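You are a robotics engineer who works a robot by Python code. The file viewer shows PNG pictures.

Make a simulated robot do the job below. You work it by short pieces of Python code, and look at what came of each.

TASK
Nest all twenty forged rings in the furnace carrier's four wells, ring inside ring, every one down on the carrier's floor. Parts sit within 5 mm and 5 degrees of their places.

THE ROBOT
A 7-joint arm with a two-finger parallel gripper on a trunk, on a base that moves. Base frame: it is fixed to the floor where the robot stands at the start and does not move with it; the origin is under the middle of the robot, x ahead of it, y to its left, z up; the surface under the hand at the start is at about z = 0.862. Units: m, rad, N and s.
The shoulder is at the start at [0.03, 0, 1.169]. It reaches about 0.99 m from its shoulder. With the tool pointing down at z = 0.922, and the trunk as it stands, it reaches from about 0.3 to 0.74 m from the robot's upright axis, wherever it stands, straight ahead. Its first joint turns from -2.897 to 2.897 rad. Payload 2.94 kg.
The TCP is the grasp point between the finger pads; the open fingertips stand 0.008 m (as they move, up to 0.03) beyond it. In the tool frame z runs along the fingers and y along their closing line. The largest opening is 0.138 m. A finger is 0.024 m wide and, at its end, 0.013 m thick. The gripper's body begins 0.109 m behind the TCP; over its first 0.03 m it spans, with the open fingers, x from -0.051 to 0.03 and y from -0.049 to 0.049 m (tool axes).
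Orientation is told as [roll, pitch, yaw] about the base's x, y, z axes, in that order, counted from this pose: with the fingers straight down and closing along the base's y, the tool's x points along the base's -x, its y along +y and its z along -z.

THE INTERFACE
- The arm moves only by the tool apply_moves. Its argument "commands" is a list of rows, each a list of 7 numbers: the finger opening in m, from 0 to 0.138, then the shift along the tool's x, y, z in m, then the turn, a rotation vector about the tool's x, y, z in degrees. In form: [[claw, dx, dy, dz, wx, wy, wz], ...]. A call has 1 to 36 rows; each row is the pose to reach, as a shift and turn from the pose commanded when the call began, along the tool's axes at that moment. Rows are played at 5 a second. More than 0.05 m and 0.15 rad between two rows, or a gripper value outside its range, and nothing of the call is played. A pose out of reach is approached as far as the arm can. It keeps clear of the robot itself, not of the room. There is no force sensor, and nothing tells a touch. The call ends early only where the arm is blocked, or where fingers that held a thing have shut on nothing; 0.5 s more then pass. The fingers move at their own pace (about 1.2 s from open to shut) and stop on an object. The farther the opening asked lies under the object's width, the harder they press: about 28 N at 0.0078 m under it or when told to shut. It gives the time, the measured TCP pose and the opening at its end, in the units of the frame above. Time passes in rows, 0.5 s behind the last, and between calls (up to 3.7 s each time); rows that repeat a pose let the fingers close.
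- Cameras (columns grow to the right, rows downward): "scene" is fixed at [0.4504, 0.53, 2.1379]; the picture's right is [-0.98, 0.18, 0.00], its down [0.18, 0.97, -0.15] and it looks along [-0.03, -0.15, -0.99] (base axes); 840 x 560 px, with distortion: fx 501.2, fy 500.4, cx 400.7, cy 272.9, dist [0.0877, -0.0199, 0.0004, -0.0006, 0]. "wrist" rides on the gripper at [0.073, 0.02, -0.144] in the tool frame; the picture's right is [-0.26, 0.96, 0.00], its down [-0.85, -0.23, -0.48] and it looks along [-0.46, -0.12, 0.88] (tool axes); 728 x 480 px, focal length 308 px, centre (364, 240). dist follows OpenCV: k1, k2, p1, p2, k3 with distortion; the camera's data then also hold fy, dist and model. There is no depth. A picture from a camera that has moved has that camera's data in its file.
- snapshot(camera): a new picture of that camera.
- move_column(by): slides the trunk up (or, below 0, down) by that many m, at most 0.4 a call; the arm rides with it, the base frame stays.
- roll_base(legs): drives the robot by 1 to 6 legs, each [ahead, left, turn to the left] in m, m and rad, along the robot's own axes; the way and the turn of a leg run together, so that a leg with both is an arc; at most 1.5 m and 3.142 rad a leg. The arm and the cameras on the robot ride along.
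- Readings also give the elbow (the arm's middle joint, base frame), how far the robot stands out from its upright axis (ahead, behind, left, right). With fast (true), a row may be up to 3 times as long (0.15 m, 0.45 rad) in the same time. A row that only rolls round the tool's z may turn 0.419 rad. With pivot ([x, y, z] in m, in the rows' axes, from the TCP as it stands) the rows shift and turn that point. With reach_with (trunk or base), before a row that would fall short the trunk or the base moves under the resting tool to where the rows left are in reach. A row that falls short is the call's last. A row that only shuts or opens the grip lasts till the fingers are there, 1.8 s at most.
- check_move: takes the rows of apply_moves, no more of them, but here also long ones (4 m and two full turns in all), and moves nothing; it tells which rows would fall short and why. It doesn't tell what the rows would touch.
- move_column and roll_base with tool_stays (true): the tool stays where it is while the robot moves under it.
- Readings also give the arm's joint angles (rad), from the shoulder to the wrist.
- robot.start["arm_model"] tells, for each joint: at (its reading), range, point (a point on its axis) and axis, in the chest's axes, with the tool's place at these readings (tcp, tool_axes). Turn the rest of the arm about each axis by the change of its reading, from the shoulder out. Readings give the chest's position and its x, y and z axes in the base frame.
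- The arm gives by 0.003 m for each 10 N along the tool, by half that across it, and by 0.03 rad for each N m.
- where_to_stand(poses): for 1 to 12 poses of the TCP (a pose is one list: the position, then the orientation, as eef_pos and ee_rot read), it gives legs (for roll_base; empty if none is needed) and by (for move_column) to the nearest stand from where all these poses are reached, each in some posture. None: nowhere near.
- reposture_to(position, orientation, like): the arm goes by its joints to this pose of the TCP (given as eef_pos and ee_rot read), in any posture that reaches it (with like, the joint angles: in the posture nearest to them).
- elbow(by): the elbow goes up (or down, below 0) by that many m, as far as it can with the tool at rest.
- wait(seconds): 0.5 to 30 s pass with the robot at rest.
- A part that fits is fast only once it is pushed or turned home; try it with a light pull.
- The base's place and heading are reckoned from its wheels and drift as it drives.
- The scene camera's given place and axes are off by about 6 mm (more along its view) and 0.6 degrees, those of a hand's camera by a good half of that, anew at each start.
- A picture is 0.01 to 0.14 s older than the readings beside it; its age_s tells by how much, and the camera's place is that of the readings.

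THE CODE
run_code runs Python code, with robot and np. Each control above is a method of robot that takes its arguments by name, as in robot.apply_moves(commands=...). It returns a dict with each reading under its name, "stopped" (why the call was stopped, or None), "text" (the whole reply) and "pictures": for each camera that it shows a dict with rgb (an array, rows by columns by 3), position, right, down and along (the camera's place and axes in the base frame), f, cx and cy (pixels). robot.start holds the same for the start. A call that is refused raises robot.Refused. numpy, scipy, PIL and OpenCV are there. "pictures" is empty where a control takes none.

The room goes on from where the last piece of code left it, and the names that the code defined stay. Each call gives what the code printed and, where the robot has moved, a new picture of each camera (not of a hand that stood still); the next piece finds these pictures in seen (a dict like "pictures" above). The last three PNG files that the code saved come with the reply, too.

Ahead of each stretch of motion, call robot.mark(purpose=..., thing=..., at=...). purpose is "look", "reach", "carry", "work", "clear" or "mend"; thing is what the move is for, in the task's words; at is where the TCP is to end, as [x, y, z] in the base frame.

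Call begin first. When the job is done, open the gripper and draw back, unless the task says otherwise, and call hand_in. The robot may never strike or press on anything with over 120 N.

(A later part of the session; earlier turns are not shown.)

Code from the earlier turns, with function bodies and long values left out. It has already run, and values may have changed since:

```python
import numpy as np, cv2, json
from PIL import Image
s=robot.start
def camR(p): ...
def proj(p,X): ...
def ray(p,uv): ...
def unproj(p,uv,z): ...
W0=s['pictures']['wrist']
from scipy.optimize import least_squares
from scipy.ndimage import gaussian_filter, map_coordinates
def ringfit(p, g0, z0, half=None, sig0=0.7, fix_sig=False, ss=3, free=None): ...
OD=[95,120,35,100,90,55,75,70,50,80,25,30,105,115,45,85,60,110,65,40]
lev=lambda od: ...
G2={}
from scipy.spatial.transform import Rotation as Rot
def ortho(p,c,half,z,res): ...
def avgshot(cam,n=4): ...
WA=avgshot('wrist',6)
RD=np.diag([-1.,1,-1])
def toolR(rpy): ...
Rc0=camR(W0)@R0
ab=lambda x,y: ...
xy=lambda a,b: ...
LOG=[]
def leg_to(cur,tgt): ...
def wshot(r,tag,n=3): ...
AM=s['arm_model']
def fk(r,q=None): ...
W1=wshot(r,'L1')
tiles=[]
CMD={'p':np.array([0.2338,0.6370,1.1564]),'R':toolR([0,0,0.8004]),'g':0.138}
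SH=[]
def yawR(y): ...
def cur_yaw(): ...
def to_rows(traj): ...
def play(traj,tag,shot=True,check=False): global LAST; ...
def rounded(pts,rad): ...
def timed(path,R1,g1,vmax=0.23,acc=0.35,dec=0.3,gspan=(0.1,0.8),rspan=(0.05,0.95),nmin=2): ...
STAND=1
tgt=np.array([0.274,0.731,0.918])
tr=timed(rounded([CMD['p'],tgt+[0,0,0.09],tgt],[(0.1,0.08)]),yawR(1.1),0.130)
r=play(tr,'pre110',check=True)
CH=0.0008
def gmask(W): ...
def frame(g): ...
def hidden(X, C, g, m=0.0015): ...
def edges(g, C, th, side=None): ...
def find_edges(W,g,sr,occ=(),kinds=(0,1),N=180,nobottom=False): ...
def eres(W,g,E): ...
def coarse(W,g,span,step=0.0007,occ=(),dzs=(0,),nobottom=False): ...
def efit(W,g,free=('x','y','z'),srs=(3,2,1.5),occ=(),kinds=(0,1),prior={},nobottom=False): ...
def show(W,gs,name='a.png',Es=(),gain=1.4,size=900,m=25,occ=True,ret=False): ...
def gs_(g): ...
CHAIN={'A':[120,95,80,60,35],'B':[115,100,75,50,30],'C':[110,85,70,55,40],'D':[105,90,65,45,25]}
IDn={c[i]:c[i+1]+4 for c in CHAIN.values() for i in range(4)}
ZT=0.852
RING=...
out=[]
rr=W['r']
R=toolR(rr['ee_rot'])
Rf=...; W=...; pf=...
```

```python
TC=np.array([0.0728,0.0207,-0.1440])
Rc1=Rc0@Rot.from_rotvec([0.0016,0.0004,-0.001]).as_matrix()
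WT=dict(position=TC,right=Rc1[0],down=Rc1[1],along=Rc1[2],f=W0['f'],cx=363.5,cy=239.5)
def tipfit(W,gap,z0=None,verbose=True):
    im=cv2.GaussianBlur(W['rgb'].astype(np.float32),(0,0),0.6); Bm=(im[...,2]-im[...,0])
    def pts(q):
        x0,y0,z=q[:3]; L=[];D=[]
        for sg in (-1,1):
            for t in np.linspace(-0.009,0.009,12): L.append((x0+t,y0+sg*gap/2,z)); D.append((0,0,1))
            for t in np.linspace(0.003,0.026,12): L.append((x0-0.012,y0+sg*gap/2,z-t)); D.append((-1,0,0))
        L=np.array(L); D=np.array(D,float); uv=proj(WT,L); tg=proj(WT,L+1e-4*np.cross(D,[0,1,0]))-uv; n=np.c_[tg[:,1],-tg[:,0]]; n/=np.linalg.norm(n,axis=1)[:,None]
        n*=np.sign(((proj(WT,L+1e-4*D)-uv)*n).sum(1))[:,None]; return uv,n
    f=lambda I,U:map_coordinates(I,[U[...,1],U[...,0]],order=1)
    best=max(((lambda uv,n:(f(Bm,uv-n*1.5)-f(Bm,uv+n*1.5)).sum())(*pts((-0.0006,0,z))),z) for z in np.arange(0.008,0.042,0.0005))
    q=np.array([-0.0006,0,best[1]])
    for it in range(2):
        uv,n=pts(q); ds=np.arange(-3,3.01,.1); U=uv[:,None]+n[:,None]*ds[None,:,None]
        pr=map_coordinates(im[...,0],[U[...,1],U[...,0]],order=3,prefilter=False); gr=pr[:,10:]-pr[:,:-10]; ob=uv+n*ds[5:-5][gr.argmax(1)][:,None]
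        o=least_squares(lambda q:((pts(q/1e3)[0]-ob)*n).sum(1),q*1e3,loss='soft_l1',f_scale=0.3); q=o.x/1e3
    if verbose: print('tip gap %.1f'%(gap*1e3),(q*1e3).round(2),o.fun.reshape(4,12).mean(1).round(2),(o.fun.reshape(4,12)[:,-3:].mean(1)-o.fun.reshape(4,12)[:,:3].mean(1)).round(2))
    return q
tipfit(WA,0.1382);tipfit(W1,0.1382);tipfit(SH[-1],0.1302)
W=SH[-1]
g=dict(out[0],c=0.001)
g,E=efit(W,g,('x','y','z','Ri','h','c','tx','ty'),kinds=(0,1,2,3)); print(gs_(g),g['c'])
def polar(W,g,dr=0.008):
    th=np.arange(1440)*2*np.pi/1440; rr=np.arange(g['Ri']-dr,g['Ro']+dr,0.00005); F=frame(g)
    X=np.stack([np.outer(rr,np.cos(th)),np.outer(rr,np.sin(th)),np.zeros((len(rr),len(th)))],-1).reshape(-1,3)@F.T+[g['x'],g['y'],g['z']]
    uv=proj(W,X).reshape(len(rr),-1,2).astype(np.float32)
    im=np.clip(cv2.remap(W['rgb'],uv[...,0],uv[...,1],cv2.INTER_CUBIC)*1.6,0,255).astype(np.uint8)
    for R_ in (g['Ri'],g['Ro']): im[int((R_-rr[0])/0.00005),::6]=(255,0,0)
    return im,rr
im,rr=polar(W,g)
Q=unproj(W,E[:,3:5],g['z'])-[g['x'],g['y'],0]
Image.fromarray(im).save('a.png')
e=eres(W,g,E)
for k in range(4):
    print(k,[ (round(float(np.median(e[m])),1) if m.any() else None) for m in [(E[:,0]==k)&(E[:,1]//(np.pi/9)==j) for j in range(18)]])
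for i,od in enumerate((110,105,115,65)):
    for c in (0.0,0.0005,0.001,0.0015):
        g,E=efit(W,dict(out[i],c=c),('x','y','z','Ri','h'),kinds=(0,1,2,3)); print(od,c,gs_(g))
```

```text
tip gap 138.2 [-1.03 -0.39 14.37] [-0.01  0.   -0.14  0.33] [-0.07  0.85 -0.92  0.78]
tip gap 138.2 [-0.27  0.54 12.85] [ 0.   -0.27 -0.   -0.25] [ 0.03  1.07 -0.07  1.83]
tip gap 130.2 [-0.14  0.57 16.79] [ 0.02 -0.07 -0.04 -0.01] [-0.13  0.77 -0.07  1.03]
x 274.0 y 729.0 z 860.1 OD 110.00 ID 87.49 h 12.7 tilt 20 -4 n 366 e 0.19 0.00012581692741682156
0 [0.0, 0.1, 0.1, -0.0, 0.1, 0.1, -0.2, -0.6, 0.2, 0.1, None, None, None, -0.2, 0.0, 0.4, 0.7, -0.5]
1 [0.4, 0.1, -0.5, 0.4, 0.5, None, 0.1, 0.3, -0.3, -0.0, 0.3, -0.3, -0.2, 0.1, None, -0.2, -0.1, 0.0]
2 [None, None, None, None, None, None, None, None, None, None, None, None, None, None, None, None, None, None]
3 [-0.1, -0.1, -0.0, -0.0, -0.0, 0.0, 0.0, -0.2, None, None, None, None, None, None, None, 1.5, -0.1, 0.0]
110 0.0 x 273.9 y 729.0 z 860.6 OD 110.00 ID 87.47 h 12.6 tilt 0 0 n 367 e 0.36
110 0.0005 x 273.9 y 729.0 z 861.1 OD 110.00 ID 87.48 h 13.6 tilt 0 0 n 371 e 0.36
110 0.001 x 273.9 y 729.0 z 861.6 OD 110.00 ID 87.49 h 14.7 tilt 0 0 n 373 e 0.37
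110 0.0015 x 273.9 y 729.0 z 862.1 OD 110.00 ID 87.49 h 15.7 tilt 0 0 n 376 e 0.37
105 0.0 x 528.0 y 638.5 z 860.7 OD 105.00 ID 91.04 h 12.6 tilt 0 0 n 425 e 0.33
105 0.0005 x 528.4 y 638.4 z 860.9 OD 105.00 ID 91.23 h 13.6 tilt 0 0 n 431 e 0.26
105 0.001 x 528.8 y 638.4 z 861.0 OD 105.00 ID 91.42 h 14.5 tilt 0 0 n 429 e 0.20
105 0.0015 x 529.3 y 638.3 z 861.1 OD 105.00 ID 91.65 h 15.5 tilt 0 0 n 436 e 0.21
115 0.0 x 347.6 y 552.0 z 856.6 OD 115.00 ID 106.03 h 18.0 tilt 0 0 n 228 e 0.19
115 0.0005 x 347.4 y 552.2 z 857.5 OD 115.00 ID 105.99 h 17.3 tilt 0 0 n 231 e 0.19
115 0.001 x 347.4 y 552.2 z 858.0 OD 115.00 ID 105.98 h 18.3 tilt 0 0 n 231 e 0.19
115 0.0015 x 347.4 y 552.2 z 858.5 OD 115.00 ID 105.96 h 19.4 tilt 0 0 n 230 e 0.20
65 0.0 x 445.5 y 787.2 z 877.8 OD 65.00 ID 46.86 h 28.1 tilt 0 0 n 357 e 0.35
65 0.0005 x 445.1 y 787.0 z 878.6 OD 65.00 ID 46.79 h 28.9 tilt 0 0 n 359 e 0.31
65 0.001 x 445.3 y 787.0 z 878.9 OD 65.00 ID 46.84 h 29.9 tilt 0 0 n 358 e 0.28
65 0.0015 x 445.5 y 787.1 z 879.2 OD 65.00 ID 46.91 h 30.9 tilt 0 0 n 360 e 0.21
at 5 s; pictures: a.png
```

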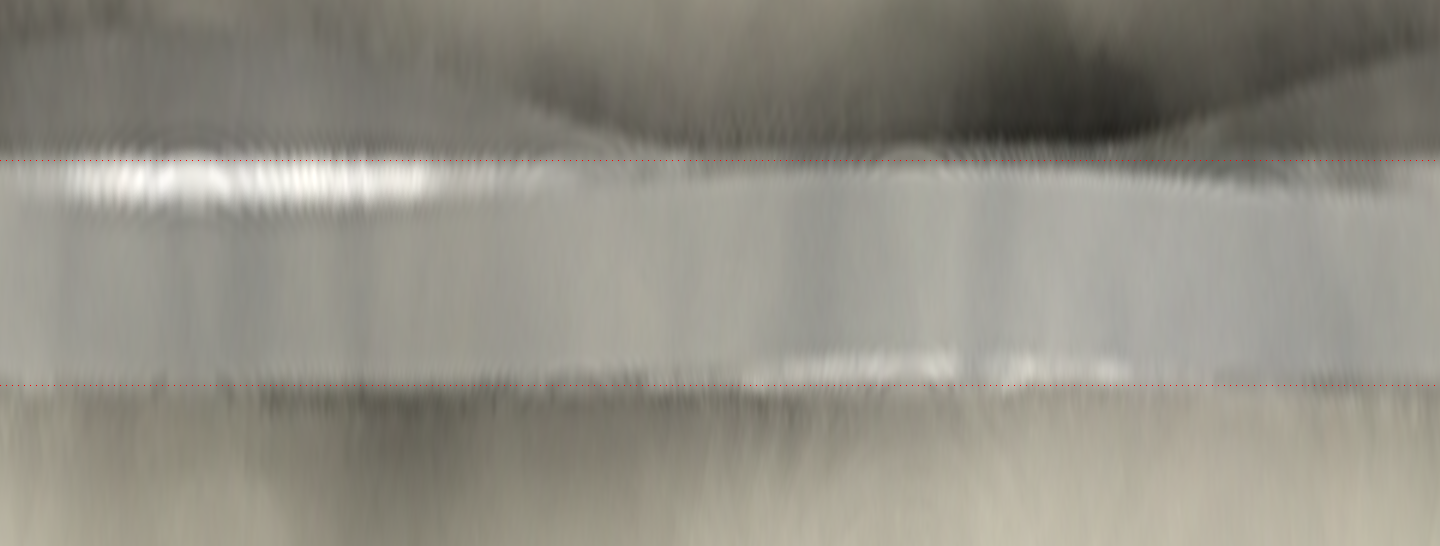

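```python
CH=0.0015
def edges(g,C,th,side=None):
    # kinds: 0/1 outer/inner outline, 2/3 chamfer-wall, 4/5 top-chamfer
    F=frame(g); o=np.array([g['x'],g['y'],g['z']]); Cl=(C-o)@F; e=np.c_[np.cos(th),np.sin(th)]; c=g.get('c',CH); cb=g.get('cb',c)
    X=[];T=[];X2=[];X3=[]
    for k,(R_,sg) in enumerate(((g['Ro'],1),(g['Ri'],-1))):
        t=sg*(R_-e@Cl[:2])/Cl[2]; top=(t>0) if side is None else side[k]
        X.append(np.c_[e*(R_-sg*np.where(top,c,cb)*np.minimum(1,abs(t)))[:,None],np.where(top,0,-g['h'])]); T.append(t)
        X2.append(np.c_[e*R_,0*th-c]); X3.append(np.c_[e*(R_-sg*c),0*th])
    return [x@F.T+o for x in X+X2+X3],T
def vis_edges(W,g,th,occ,kinds,nobottom,m=0.001):
    C=W['position']; Xs,T=edges(g,C,th); side=[t>0 for t in T]; Xd,_=edges(g,C,th+1e-3,side)
    if 'mask' not in W: W['mask']=gmask(W)
    Hh,Ww=W['mask'].shape; out=[]; c=g.get('c',CH)
    for k in kinds:
        if k>=4 and c<0.0005: continue
        uv=proj(W,Xs[k]); tg=proj(W,Xd[k])-uv; tg/=np.linalg.norm(tg,axis=1)[:,None]; n=np.c_[tg[:,1],-tg[:,0]]
        ok=(uv[:,0]>4)&(uv[:,0]<Ww-5)&(uv[:,1]>4)&(uv[:,1]<Hh-5)&((Xs[k]-C)@W['along']>0.03)
        ok&=~W['mask'][np.clip(uv[:,1].round(),0,Hh-1).astype(int),np.clip(uv[:,0].round(),0,Ww-1).astype(int)]
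        for o in occ: ok&=~hidden(Xs[k],C,o,m)
        t=T[k%2]; mpp=np.linalg.norm(Xs[k]-C,axis=1)/W['f']
        if k==1:
            F=frame(g); o_=np.array([g['x'],g['y'],g['z']]); Xl=(Xs[k]-o_)@F; Cl=(C-o_)@F
            Q=Xl+(-Xl[:,2]/(Cl[2]-Xl[:,2]))[:,None]*(Cl-Xl); ok&=(t>0)|(np.hypot(Q[:,0],Q[:,1])<g['Ri']-0.001)
        if k in(2,3): ok&=t<0
        if k<2 and nobottom and (nobottom is True or k in nobottom): ok&=t>0
        if k<4: ok&=(t>0)|(-t*(g['h']-2*c)>2.0*mpp)
        else: ok&=c*(1-t)>1.8*mpp
        out.append((k,ok,side[k%2],uv,n,Xs[k]))
    return out
ALL=(0,1,2,3,4,5)
def find_edges(W,g,sr,occ=(),kinds=ALL,N=180,nobottom=False):
    th=np.arange(N)*2*np.pi/N
    if 'lg' not in W: W['lg']=cv2.GaussianBlur(W['rgb'].astype(np.float32),(0,0),0.3)
    out=[]; ds=np.arange(-sr-.75,sr+.76,0.125)
    for k,ok,sd,uv,n,_ in vis_edges(W,g,th,occ,kinds,nobottom):
        if not ok.any(): continue
        P_=(uv[:,None]+n[:,None]*ds[None,:,None])[ok]; tg=np.c_[-n[:,1],n[:,0]][ok][:,None]
        pr=sum(np.stack([map_coordinates(W['lg'][...,c],[(P_+a*tg)[...,1],(P_+a*tg)[...,0]],order=3,prefilter=False,mode='nearest') for c in range(3)],-1) for a in(-1,0,1))/3
        gr=pr[:,8:]-pr[:,:-8]; mag=np.sqrt(gr.mean(2)**2+1*(gr[...,0]-gr[...,2])**2); dd=ds[4:-4]
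        for m_,i in zip(mag,np.where(ok)[0]):
            pk=np.where((m_[1:-1]>=m_[:-2])&(m_[1:-1]>m_[2:]))[0]+1
            if not len(pk): continue
            j=pk[np.argmax(np.sqrt(m_[pk])*np.exp(-.5*(dd[pk]/(0.7*sr))**2))]
            if m_[j]<1.5: continue
            out.append((k,th[i],sd[i],*(uv[i]+n[i]*dd[j]),*n[i],min(1,m_[j]/7)))
    return np.array(out).reshape(-1,8)
def coarse(W,g,span,step=0.0005,occ=(),dzs=(0,),nobottom=False):
    V=vis_edges(W,g,np.arange(72)*2*np.pi/72,occ,ALL,nobottom,0.002)
    X=np.vstack([v[5][v[1]] for v in V]); n=np.vstack([v[4][v[1]] for v in V])
    if 'gx' not in W:
        I=cv2.GaussianBlur(W['rgb'].mean(2).astype(np.float32),(0,0),0.4); I=I-0.8*cv2.GaussianBlur(I,(0,0),3); gy,gx=np.gradient(I); gx[W['mask']]=0; gy[W['mask']]=0; W['gx'],W['gy']=gx,gy
    v=np.array([g['x'],g['y'],g['z']])-W['position']; v/=v[2]
    a=np.arange(-span,span+1e-9,step); D=np.array([(x+v[0]*z,y+v[1]*z,z) for x in a for y in a for z in dzs])
    U=proj(W,(X[None]+D[:,None]).reshape(-1,3)); f=lambda G:map_coordinates(G,[U[:,1],U[:,0]],order=1).reshape(len(D),-1)
    sc=np.sqrt(abs(f(W['gx'])*n[:,0]+f(W['gy'])*n[:,1])+1).sum(1); d=D[np.argmax(sc)]
    return dict(g,x=g['x']+d[0],y=g['y']+d[1],z=g['z']+d[2])
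def efit(W,g,free=('x','y','z'),srs=(1.5,1.2,1.0),occ=(),kinds=ALL,prior={},nobottom=False):
    g=dict(g); g0=dict(g)
    for sr in srs:
        E=find_edges(W,g,sr,occ,kinds,nobottom=nobottom)
        def res(q):
            gg=dict(g,**dict(zip(free,q/1e3)))
            return np.r_[eres(W,gg,E)*E[:,7],[(gg[k]-g0.get(k,0))/v for k,v in prior.items()]]
        o=least_squares(res,[g.get(k,0)*1e3 for k in free],loss='soft_l1',f_scale=0.2)
        g.update(zip(free,map(float,o.x/1e3)))
    e=eres(W,g,E); g['n']=len(E); g['e']=float(np.median(abs(e))*1.48)
    return g,E
TIPC=Rc1@(np.array([-0.0003,0.00055,0.01285])-TC)   # open fingertips' middle in the camera's axes
CAL={'rot':np.zeros(3),'d':np.zeros(3)}
def campose(pt,Rt,rot,d):
    Rc=Rc1@Rot.from_rotvec(rot).as_matrix(); tc=np.array([0,0,0.008])-Rc.T@TIPC+d; A=Rc@Rt.T
    return dict(position=pt+Rt@tc,right=A[0],down=A[1],along=A[2],f=W0['f'],cx=363.5,cy=239.5)
def recal(W):
    if 'Rt' not in W:
        W['Rt']=camR(W).T@Rc1; W['pt']=W['position']-W['Rt']@TC
    W.update(campose(W['pt'],W['Rt'],CAL['rot'],CAL['d'])); return W
for W in [WA]+SH: recal(W)
ZT=0.8515; H0=0.015; DH=0.008
IDn.update({c[i]:c[i+1]+3 for c in CHAIN.values() for i in range(4)})
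RING={od:dict(x=G2[od][0]+0.002,y=G2[od][1]+0.025,h=H0+DH*lev(od),z=ZT+H0+DH*lev(od),Ro=od/2e3,Ri=IDn[od]/2e3,c=CH) for od in OD}
out=[]
for od in (110,105,115,65):
    g=coarse(W,RING[od],0.007,dzs=(-.002,0,.002)); g,E=efit(W,g,('x','y','z','Ri','h','c'),srs=(1.5,1.2,1.2,1,1)); print(od,gs_(g),g['c']); out.append(g)
    g,E=efit(W,g,('x','y','z','Ri','h','c','tx','ty')); print(od,gs_(g),g['c'])
show(W,out[:1],'a.png'); show(W,out,'b.png',size=1400)
for od in (110,115,85,45,65,40,105):
    g=coarse(W1,RING[od],0.008); g,E=efit(W1,g,('x','y','z','Ri')); print(od,gs_(g))
```

```text
110 x 274.3 y 728.7 z 866.6 OD 110.00 ID 87.32 h 15.0 tilt 0 0 n 521 e 0.21 0.0012862987396838783
110 x 274.4 y 728.6 z 865.7 OD 110.00 ID 87.50 h 15.0 tilt 21 -9 n 521 e 0.19 0.0013403713507232368
105 x 529.1 y 638.0 z 866.2 OD 105.00 ID 91.42 h 15.0 tilt 0 0 n 526 e 0.19 0.001292804551662187
105 x 528.6 y 638.0 z 866.5 OD 105.00 ID 91.47 h 14.9 tilt 4 2 n 528 e 0.18 0.0012808426894136062
115 x 345.9 y 553.7 z 864.6 OD 115.00 ID 102.52 h 14.9 tilt 0 0 n 282 e 0.21 0.0011811262122272503
115 x 344.0 y 554.7 z 867.8 OD 115.00 ID 102.72 h 14.7 tilt -8 20 n 281 e 0.18 0.0011701173098799496
65 x 444.3 y 786.0 z 885.2 OD 65.00 ID 46.54 h 30.3 tilt 0 0 n 405 e 0.19 0.0013595289671967461
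65 x 444.0 y 785.8 z 885.5 OD 65.00 ID 46.57 h 30.2 tilt 6 5 n 398 e 0.18 0.0013520873331745787
110 x 273.0 y 728.8 z 868.5 OD 110.00 ID 87.42 h 15.0 tilt 0 0 n 332 e 0.19
115 x 344.0 y 553.2 z 866.8 OD 115.00 ID 103.50 h 15.0 tilt 0 0 n 360 e 0.36
85 x 163.1 y 580.7 z 875.6 OD 85.00 ID 73.00 h 23.0 tilt 0 0 n 180 e 0.36
45 x 234.3 y 419.1 z 880.8 OD 45.00 ID 29.72 h 39.0 tilt 0 0 n 365 e 0.28
65 x 443.6 y 785.3 z 889.8 OD 65.00 ID 46.64 h 31.0 tilt 0 0 n 469 e 0.37
40 x 364.7 y 867.2 z 907.8 OD 40.00 ID 15.90 h 47.0 tilt 0 0 n 426 e 0.21
105 x 533.3 y 637.1 z 861.3 OD 105.00 ID 95.05 h 15.0 tilt 0 0 n 365 e 0.34
at 5 s; pictures: a.png, b.png
```

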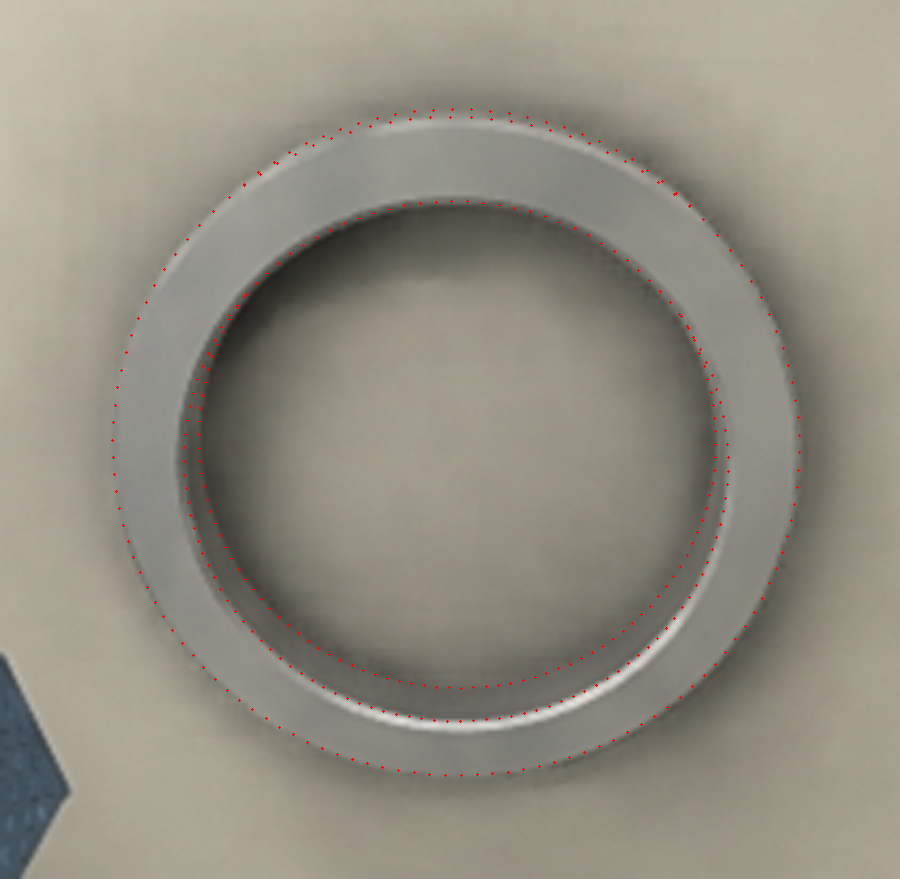

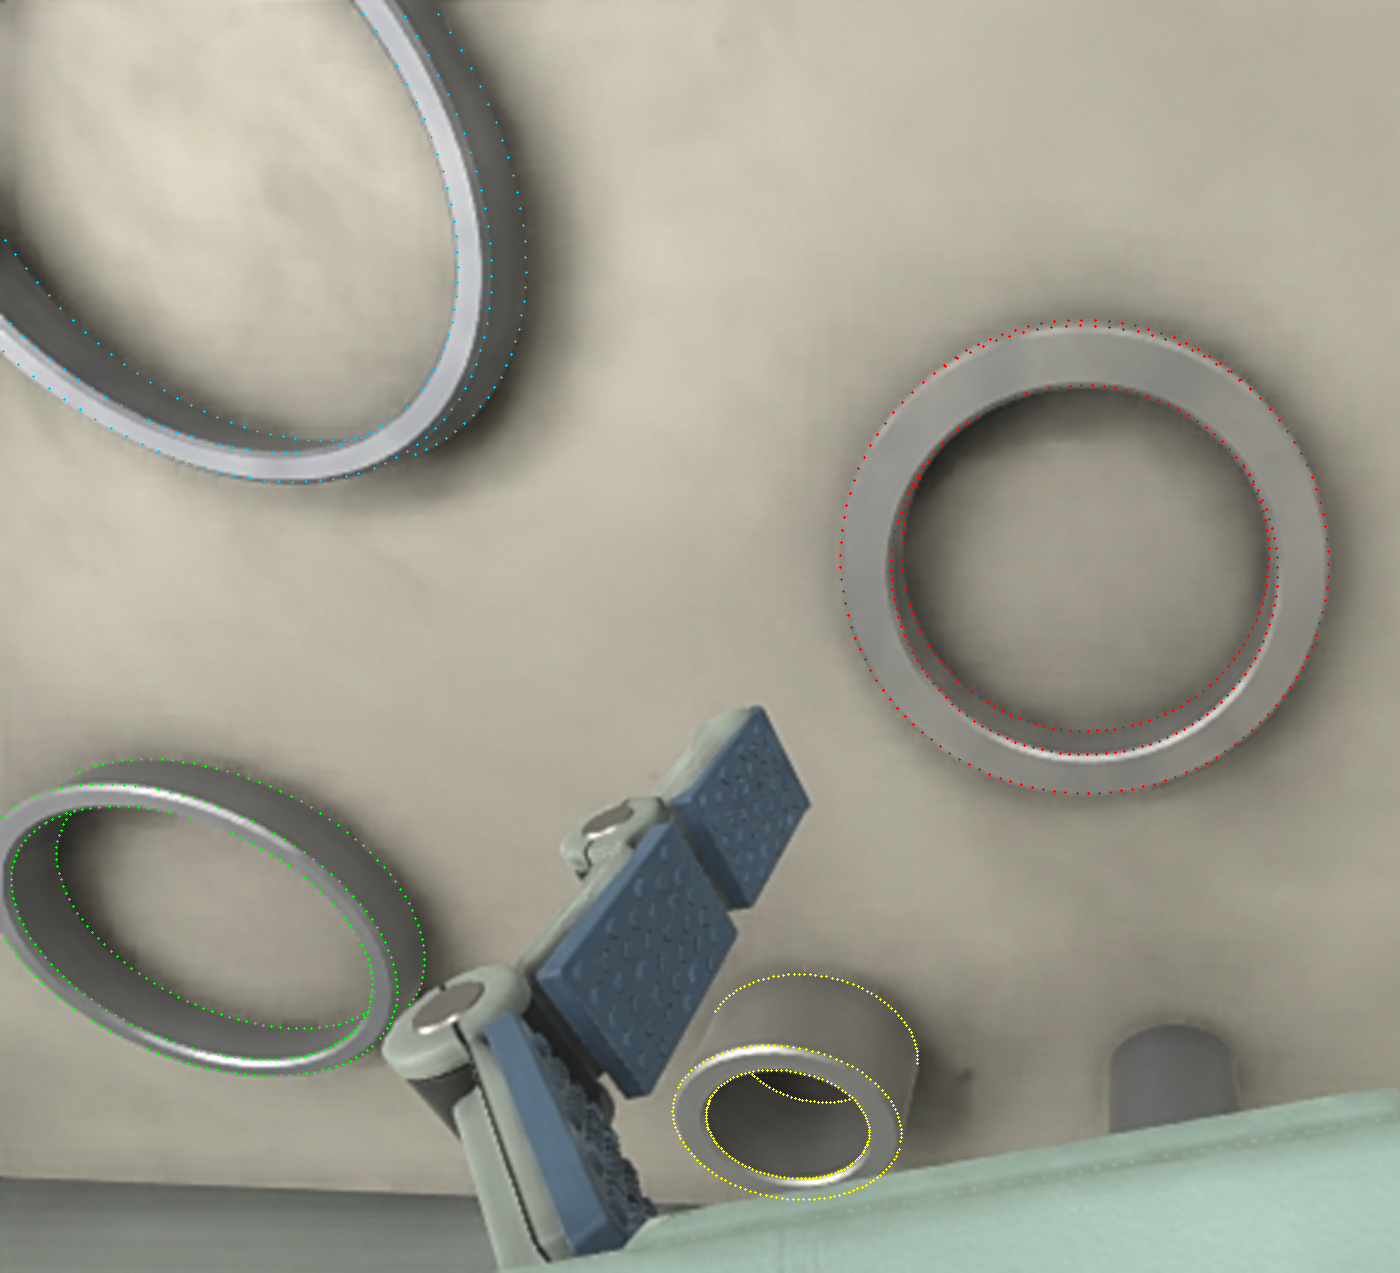

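```python
CH=0.0012; DH=0.0077
IDn.update({c[i]:c[i+1]+2.2 for c in CHAIN.values() for i in range(4)}); IDn.update({40:16,35:14,30:12,25:10})
RING={od:dict(x=G2[od][0]+0.001,y=G2[od][1]+0.024,h=H0+DH*lev(od),z=ZT+H0+DH*lev(od),Ro=od/2e3,Ri=IDn[od]/2e3,c=CH) for od in OD}
wxy={'A':(0.499,0.392),'B':(0.499,0.164),'C':(0.387,0.278),'D':(0.612,0.278)}
WELL={k:dict(x=v[0],y=v[1]+0.025,z=0.866,h=0.004,Ri=CHAIN[k][0]/2e3+0.0012,Ro=CHAIN[k][0]/2e3+0.0052,c=0.0) for k,v in wxy.items()}
ims=[]
for V,off in ((WA,(-0.001,-0.012)),(W1,(0,0))):
    out=[]
    for k,g in WELL.items():
        if V is W1 and k=='B': continue
        g=coarse(V,dict(g,x=g['x']+off[0],y=g['y']+off[1]),0.009,dzs=(-.006,-.003,0,.003)); g,E=efit(V,g,('x','y','z','Ro','h')); print(k,gs_(g)); out.append(g)
    ims.append(show(V,out,gain=2.5,size=1100,ret=True))
Image.fromarray(ims[0]).save('a.png');Image.fromarray(ims[1]).save('b.png')
print(W['pt'],Rot.from_matrix(W['Rt']@RD).as_euler('xyz'))
```

```text
A x 500.4 y 403.3 z 876.8 OD 120.07 ID 122.40 h 4.0 tilt 0 0 n 141 e 0.18
B x 493.5 y 185.0 z 883.2 OD 118.51 ID 117.40 h 4.0 tilt 0 0 n 180 e 0.35
C x 388.8 y 294.3 z 876.3 OD 119.07 ID 112.40 h 4.0 tilt 0 0 n 182 e 0.21
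D x 601.8 y 291.0 z 884.6 OD 109.13 ID 107.40 h 4.0 tilt 0 0 n 180 e 0.36
A x 486.7 y 421.4 z 882.8 OD 122.36 ID 122.40 h 5.9 tilt 0 0 n 334 e 0.35
C x 375.0 y 317.2 z 886.1 OD 111.58 ID 112.40 h 6.2 tilt 0 0 n 347 e 0.38
D x 584.7 y 316.7 z 890.7 OD 103.53 ID 107.40 h 1.3 tilt 0 0 n 174 e 0.23
[0.27339746 0.73305669 0.91803941] [0.00312188 0.00270882 1.09627991]
at 5 s; pictures: a.png, b.png
```

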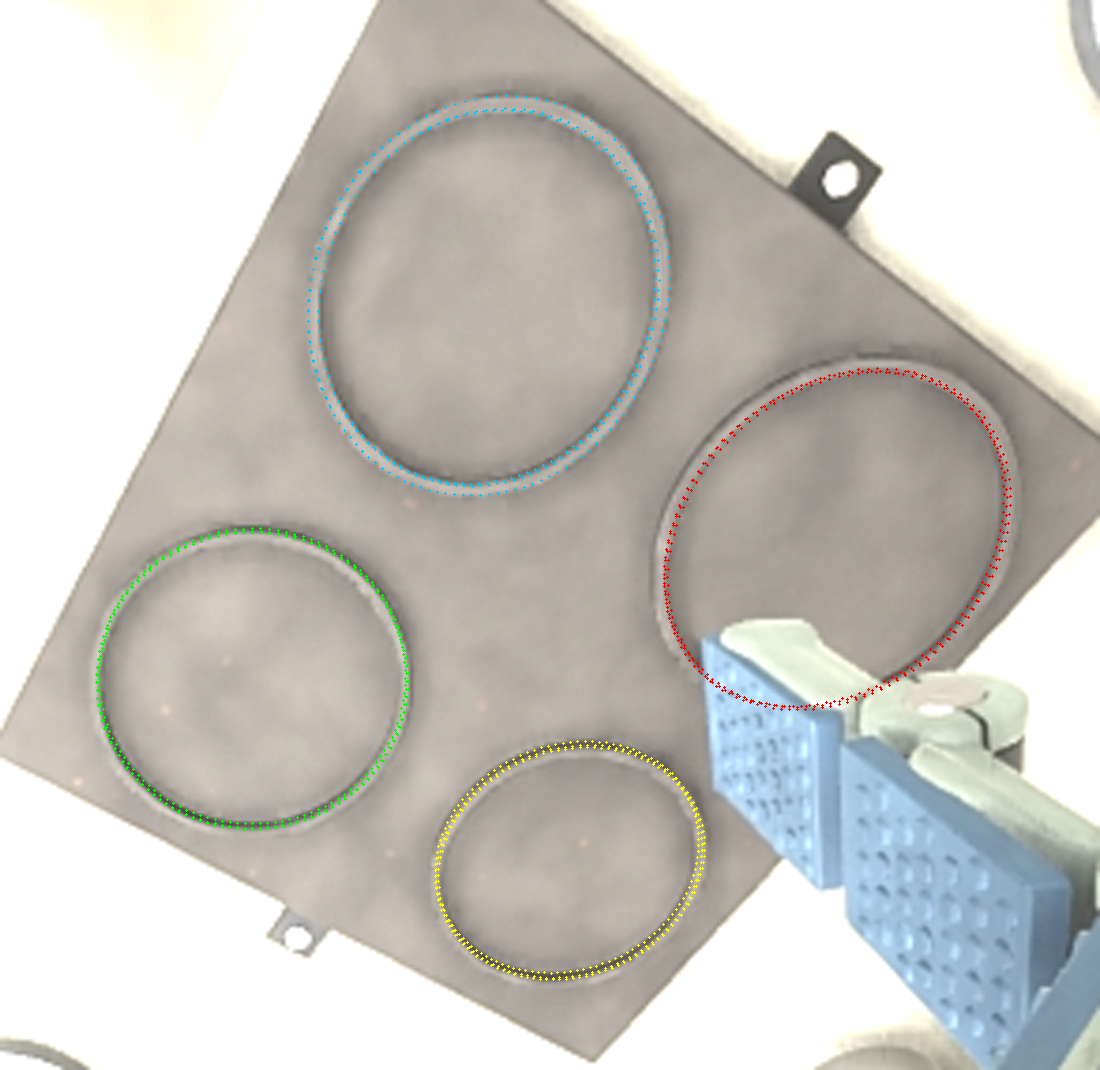

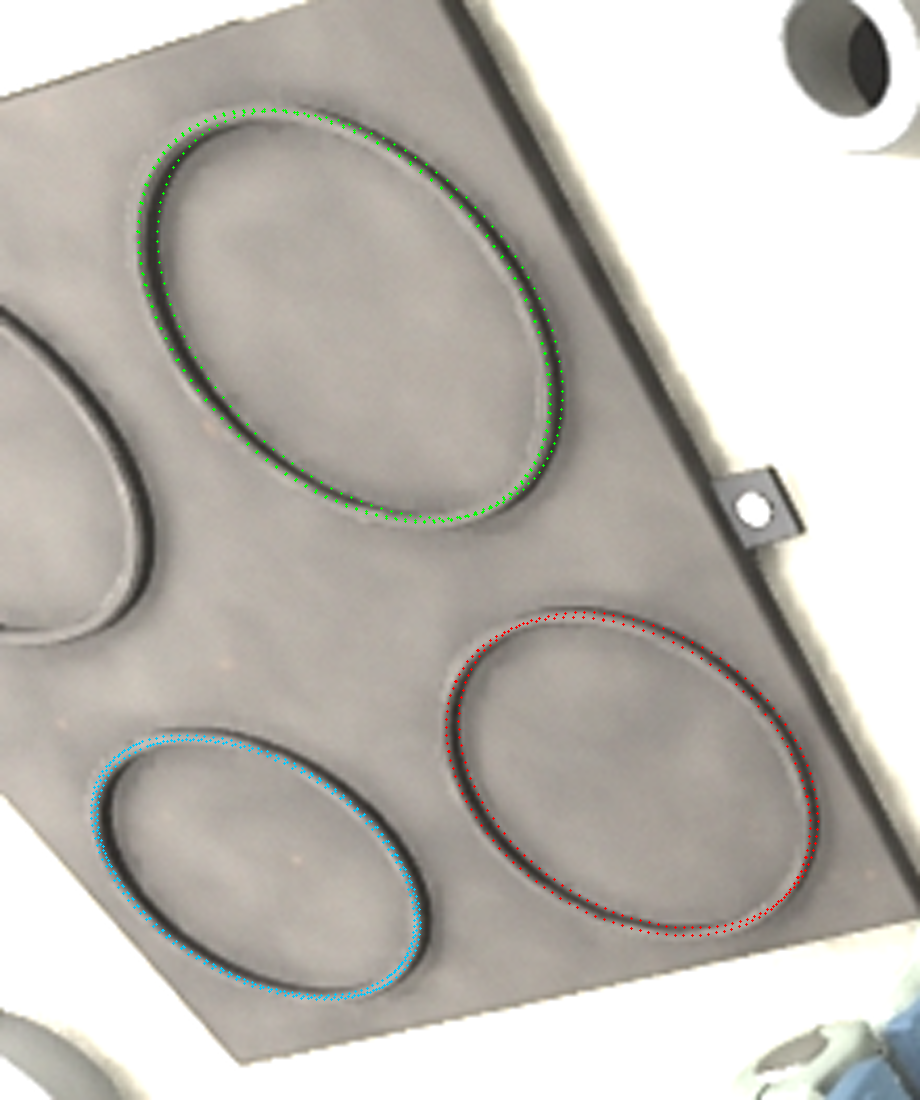

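```python
def pol(g,k,sd):
    # sign of the brightness step along n (0: any)
    if not g.get('well'): return 0*sd
    return NS*(np.where(sd,-1,1) if k==0 else np.where(sd,1,-1) if k==1 else (0*sd-1 if k==2 else 0*sd+1))
V=vis_edges(W,RING[110],np.arange(4.),(),(0,),False)[0]; NS=np.sign(((V[3]-proj(W,[RING[110][k] for k in 'xyz']))*V[4]).sum(1)).mean(); print(NS)
def find_edges(W,g,sr,occ=(),kinds=ALL,N=180,nobottom=False):
    th=np.arange(N)*2*np.pi/N
    if 'lg' not in W: W['lg']=cv2.GaussianBlur(W['rgb'].astype(np.float32),(0,0),0.3)
    out=[]; ds=np.arange(-sr-.75,sr+.76,0.125)
    for k,ok,sd,uv,n,_ in vis_edges(W,g,th,occ,kinds,nobottom):
        if not ok.any(): continue
        P_=(uv[:,None]+n[:,None]*ds[None,:,None])[ok]; tg=np.c_[-n[:,1],n[:,0]][ok][:,None]
        pr=sum(np.stack([map_coordinates(W['lg'][...,c],[(P_+a*tg)[...,1],(P_+a*tg)[...,0]],order=3,prefilter=False,mode='nearest') for c in range(3)],-1) for a in(-1,0,1))/3
        gr=pr[:,8:]-pr[:,:-8]; dd=ds[4:-4]
        mag=gr.mean(2)*pol(g,k,sd)[ok][:,None]*1.5 if g.get('well') else np.sqrt(gr.mean(2)**2+1*(gr[...,0]-gr[...,2])**2)
        for m_,i in zip(mag,np.where(ok)[0]):
            pk=np.where((m_[1:-1]>=m_[:-2])&(m_[1:-1]>m_[2:])&(m_[1:-1]>0))[0]+1
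            if not len(pk): continue
            j=pk[np.argmax(np.sqrt(m_[pk])*np.exp(-.5*(dd[pk]/(0.7*sr))**2))]
            if m_[j]<1.5: continue
            out.append((k,th[i],sd[i],*(uv[i]+n[i]*dd[j]),*n[i],min(1,m_[j]/7)))
    return np.array(out).reshape(-1,8)
def coarse(W,g,span,step=0.0005,occ=(),dzs=(0,),nobottom=False):
    V=vis_edges(W,g,np.arange(72)*2*np.pi/72,occ,ALL,nobottom,0.002)
    X=np.vstack([v[5][v[1]] for v in V]); n=np.vstack([v[4][v[1]] for v in V]); pl=np.concatenate([pol(g,v[0],v[2])[v[1]] for v in V])
    if 'gx' not in W:
        I=cv2.GaussianBlur(W['rgb'].mean(2).astype(np.float32),(0,0),0.4); I=I-0.8*cv2.GaussianBlur(I,(0,0),3); gy,gx=np.gradient(I); gx[W['mask']]=0; gy[W['mask']]=0; W['gx'],W['gy']=gx,gy
    v=np.array([g['x'],g['y'],g['z']])-W['position']; v/=v[2]
    a=np.arange(-span,span+1e-9,step); D=np.array([(x+v[0]*z,y+v[1]*z,z) for x in a for y in a for z in dzs])
    U=proj(W,(X[None]+D[:,None]).reshape(-1,3)); f=lambda G:map_coordinates(G,[U[:,1],U[:,0]],order=1).reshape(len(D),-1)
    gr=f(W['gx'])*n[:,0]+f(W['gy'])*n[:,1]; gr=np.maximum(gr*pl,0) if g.get('well') else abs(gr)
    sc=np.sqrt(gr+1).sum(1); d=D[np.argmax(sc)]
    return dict(g,x=g['x']+d[0],y=g['y']+d[1],z=g['z']+d[2])
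WELL={k:dict(x=v[0],y=v[1]+0.025,z=0.865,h=0.004,Ri=CHAIN[k][0]/2e3+0.002,Ro=CHAIN[k][0]/2e3+0.006,c=0.0,well=True) for k,v in wxy.items()}
ims=[]; WF={}
for V,off in ((WA,(-0.001,-0.012)),(W1,(0,0))):
    out=[]
    for k,g in WELL.items():
        if V is W1 and k=='B': continue
        g=coarse(V,dict(g,x=g['x']+off[0],y=g['y']+off[1]),0.009); g,E=efit(V,g,('x','y','Ri','Ro','h')); print(k,gs_(g)); out.append(g); WF[V['tag'],k]=g
    ims.append(show(V,out,gain=2.5,size=1100,ret=True))
Image.fromarray(ims[1]).save('b.png')
```

```text
-1.0
A x 504.5 y 408.3 z 865.0 OD 132.53 ID 125.80 h 4.0 tilt 0 0 n 131 e 0.18
B x 501.4 y 181.5 z 865.0 OD 127.11 ID 120.23 h 4.0 tilt 0 0 n 171 e 0.18
C x 389.9 y 296.2 z 865.0 OD 122.22 ID 115.34 h 4.0 tilt 0 0 n 182 e 0.20
D x 610.1 y 294.1 z 865.0 OD 112.19 ID 112.54 h 4.0 tilt 0 0 n 142 e 0.39
A x 496.5 y 417.1 z 865.0 OD 126.00 ID 126.94 h 4.0 tilt 0 0 n 136 e 0.37
C x 383.6 y 306.2 z 865.0 OD 113.62 ID 119.35 h 4.0 tilt 0 0 n 122 e 0.29
D x 611.6 y 298.0 z 865.0 OD 116.83 ID 107.73 h 5.5 tilt 0 0 n 295 e 0.19
at 5 s; pictures: b.png
```

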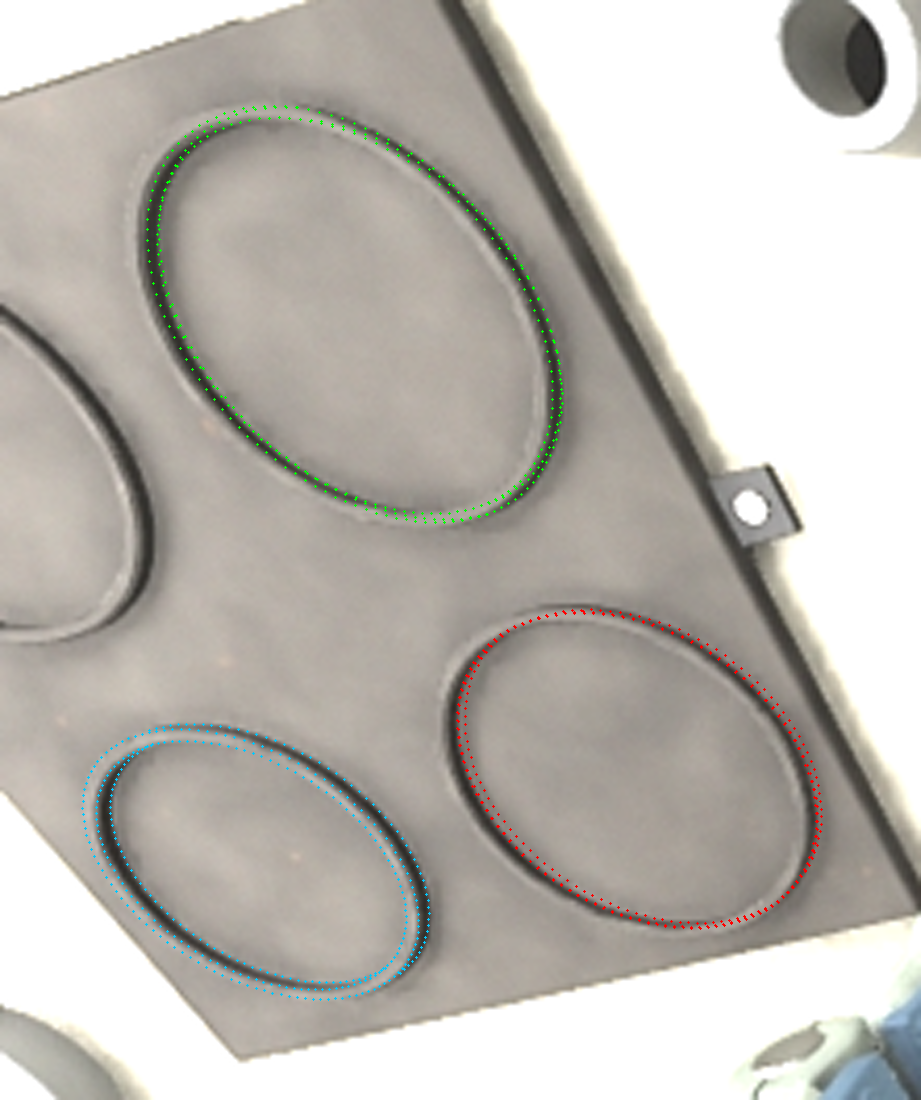

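```python
WELL={k:dict(x=v[0],y=v[1]+0.021,z=0.866,h=0.005,Ri=CHAIN[k][0]/2e3+0.0014,Ro=CHAIN[k][0]/2e3+0.0054,c=0.0,well=True) for k,v in wxy.items()}
ims=[]
for V,off in ((WA,(0.001,-0.005)),(W1,(0,0))):
    out=[]
    for k,g in WELL.items():
        g=coarse(V,dict(g,x=g['x']+off[0],y=g['y']+off[1]),0.004); g,E=efit(V,g,('x','y'),srs=(1,1)); g,E=efit(V,g,('x','y','Ri','Ro','h'),srs=(1,1)); print(k,gs_(g)); out.append(g); WF[V['tag'],k]=g
    ims.append(show(V,out,gain=2.5,size=1000,ret=True))
Image.fromarray(ims[1]).save('b.png')
```

```text
A x 504.0 y 407.5 z 866.0 OD 132.75 ID 124.82 h 5.0 tilt 0 0 n 138 e 0.20
B x 501.1 y 181.6 z 866.0 OD 126.80 ID 119.98 h 5.0 tilt 0 0 n 171 e 0.18
C x 389.8 y 296.1 z 866.0 OD 121.93 ID 115.13 h 5.0 tilt 0 0 n 182 e 0.20
D x 615.6 y 292.8 z 866.0 OD 117.40 ID 109.36 h 5.8 tilt 0 0 n 245 e 0.20
A x 500.9 y 412.3 z 866.0 OD 131.67 ID 123.31 h 6.2 tilt 0 0 n 311 e 0.25
B x 496.8 y 188.3 z 866.0 OD 126.32 ID 118.19 h 6.1 tilt 0 0 n 136 e 0.20
C x 386.4 y 301.8 z 866.0 OD 121.39 ID 113.67 h 6.5 tilt 0 0 n 315 e 0.31
D x 610.6 y 298.6 z 866.0 OD 116.55 ID 107.50 h 5.5 tilt 0 0 n 295 e 0.20
at 5 s; pictures: b.png
```

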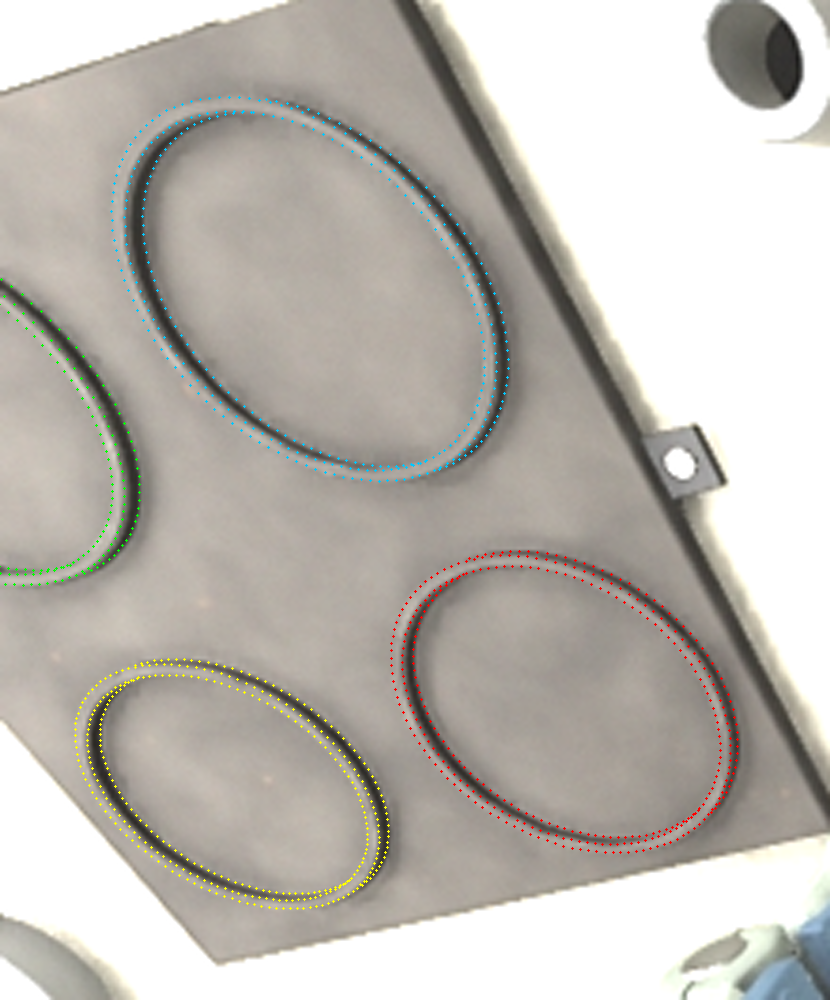

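```python
for k in WELL: WELL[k].update(x=WF['L1',k]['x'],y=WF['L1',k]['y'],Ri=CHAIN[k][0]/2e3+0.002,Ro=CHAIN[k][0]/2e3+0.006)
tipz=lambda g:0.008-0.047+np.sqrt(0.069**2-(g/2-0.0185)**2)
xyz=lambda g:np.array([g['x'],g['y'],g['z']])
RING[110].update(x=0.2743,y=0.7287,z=0.8665)
W=recal(SH[-1])
des=xyz(RING[110])+[0,0,-0.0075+tipz(0.110)]
tgt=CMD['p']+des-W['pt']; print(des,tgt)
robot.mark(purpose='reach',thing='110 mm forged ring',at=des.tolist())
tr=timed(rounded([CMD['p'],tgt+[0,0,0.018],tgt],[(0.02,0.012)]),CMD['R'],CMD['g'],dec=0.2)
tr+=[(tgt,CMD['R'],0.100)]
r=play(tr,'grip110')
W=recal(SH[-1]); print(W['pt'],W['pt']-des)
tipfit(W,0.110)
g=coarse(W,RING[110],0.003,dzs=(-.001,0,.001)); g,E=efit(W,g,('x','y','z','Ri')); print(gs_(g),W['Rt'].T@(xyz(g)-W['pt']))
show(W,[g],size=1300,m=50)
```

```text
[0.2743     0.7287     0.87855553] [0.27490254 0.72664331 0.87851612]
grip110 rows 5 t 6.8 pos [0.2753, 0.7283, 0.8796] err mm [0.4 1.7 1.1] mrad [-5. -4.  0.] gap 0.1118 stopped None
[0.2766143  0.72812869 0.8786442 ] [ 2.31429810e-03 -5.71306534e-04  8.86681144e-05]
tip gap 110.0 [ 0.81  0.45 21.63] [-0.02 -0.02 -0.16 -0.03] [-0.23  0.95 -0.9   4.06]
x 275.9 y 727.2 z 866.1 OD 110.00 ID 86.74 h 15.0 tilt 0 0 n 642 e 0.18 [0.00111397 0.00030261 0.0125664 ]
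at 7 s; pictures: scene, wrist, a.png
```

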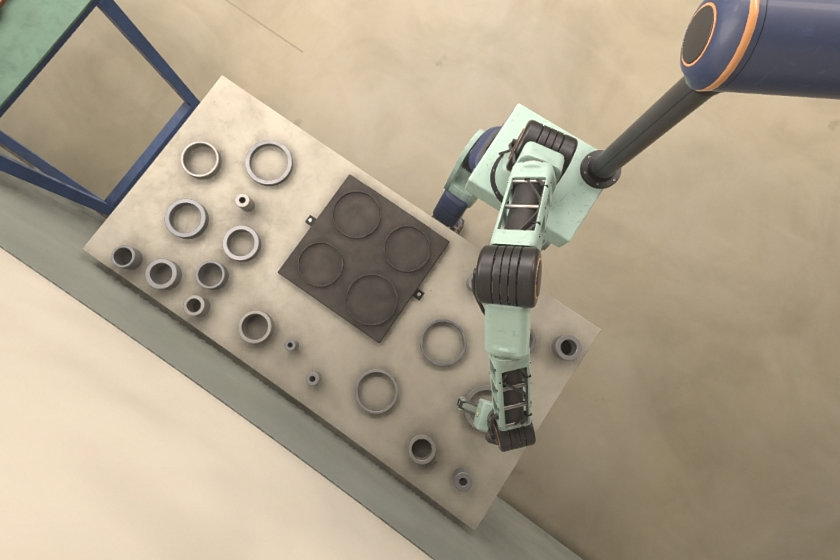

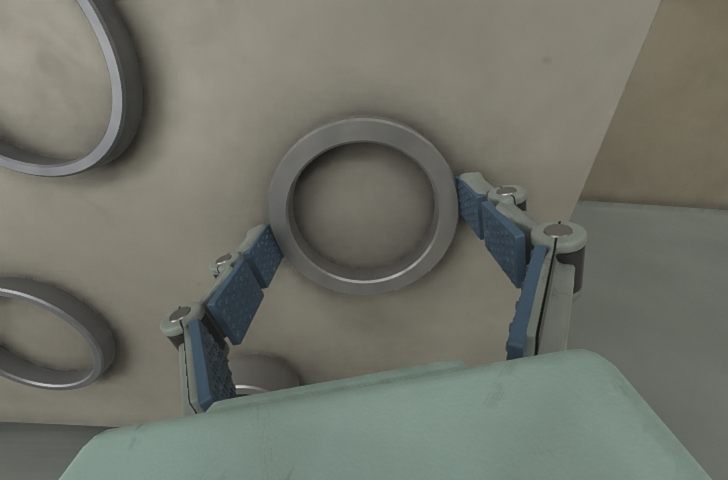

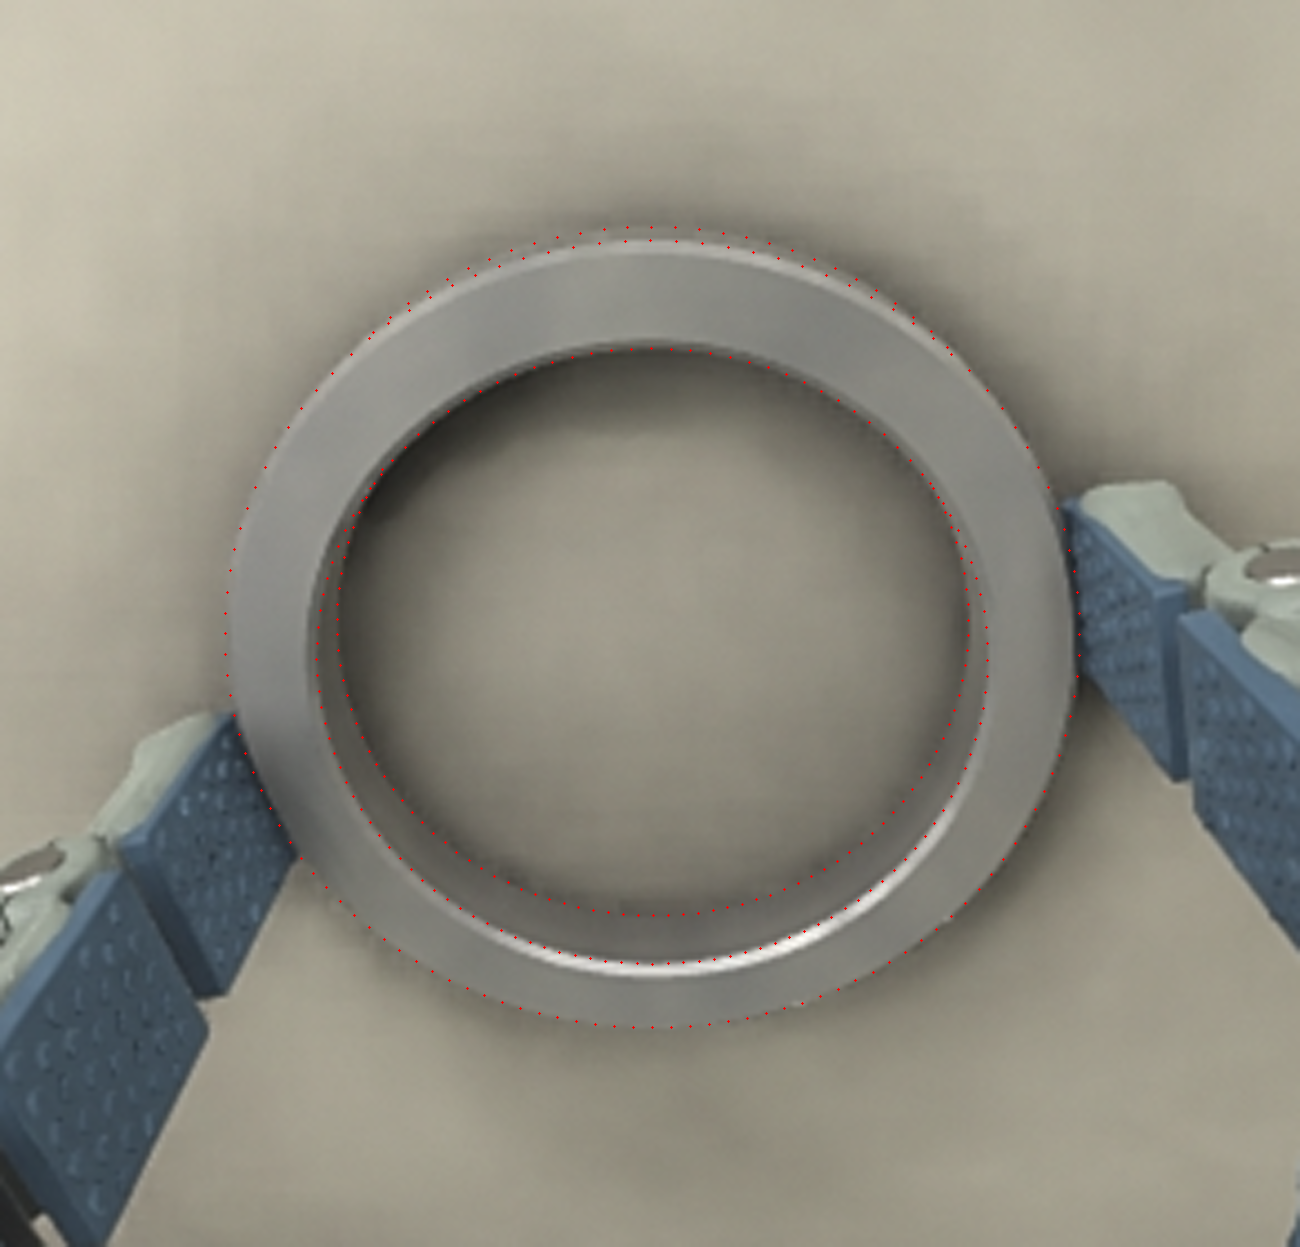

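```python
def crop(W,x,y,n=80,k=10,gain=1.8):
    im=cv2.resize(np.clip(W['rgb'][y:y+n,x:x+n]*gain,0,255).astype(np.uint8),None,fx=k,fy=k,interpolation=cv2.INTER_CUBIC)
    for i in range(0,n,10):
        for j in range(0,n,10): cv2.circle(im,(int((i+.5)*k),int((j+.5)*k)),1,(255,0,0),-1)
        cv2.putText(im,str(x+i),(i*k,15),0,0.45,(255,0,0),1); cv2.putText(im,str(y+i),(0,i*k+10),0,0.45,(255,0,0),1)
    return im
Image.fromarray(np.hstack([crop(SH[-1],215,215),crop(SH[-1],440,165)])).save('a.png')
Image.fromarray(np.hstack([crop(SH[-2],200,225),crop(SH[-2],460,165)])).save('b.png')
```

```text
at 7 s; pictures: a.png, b.png
```

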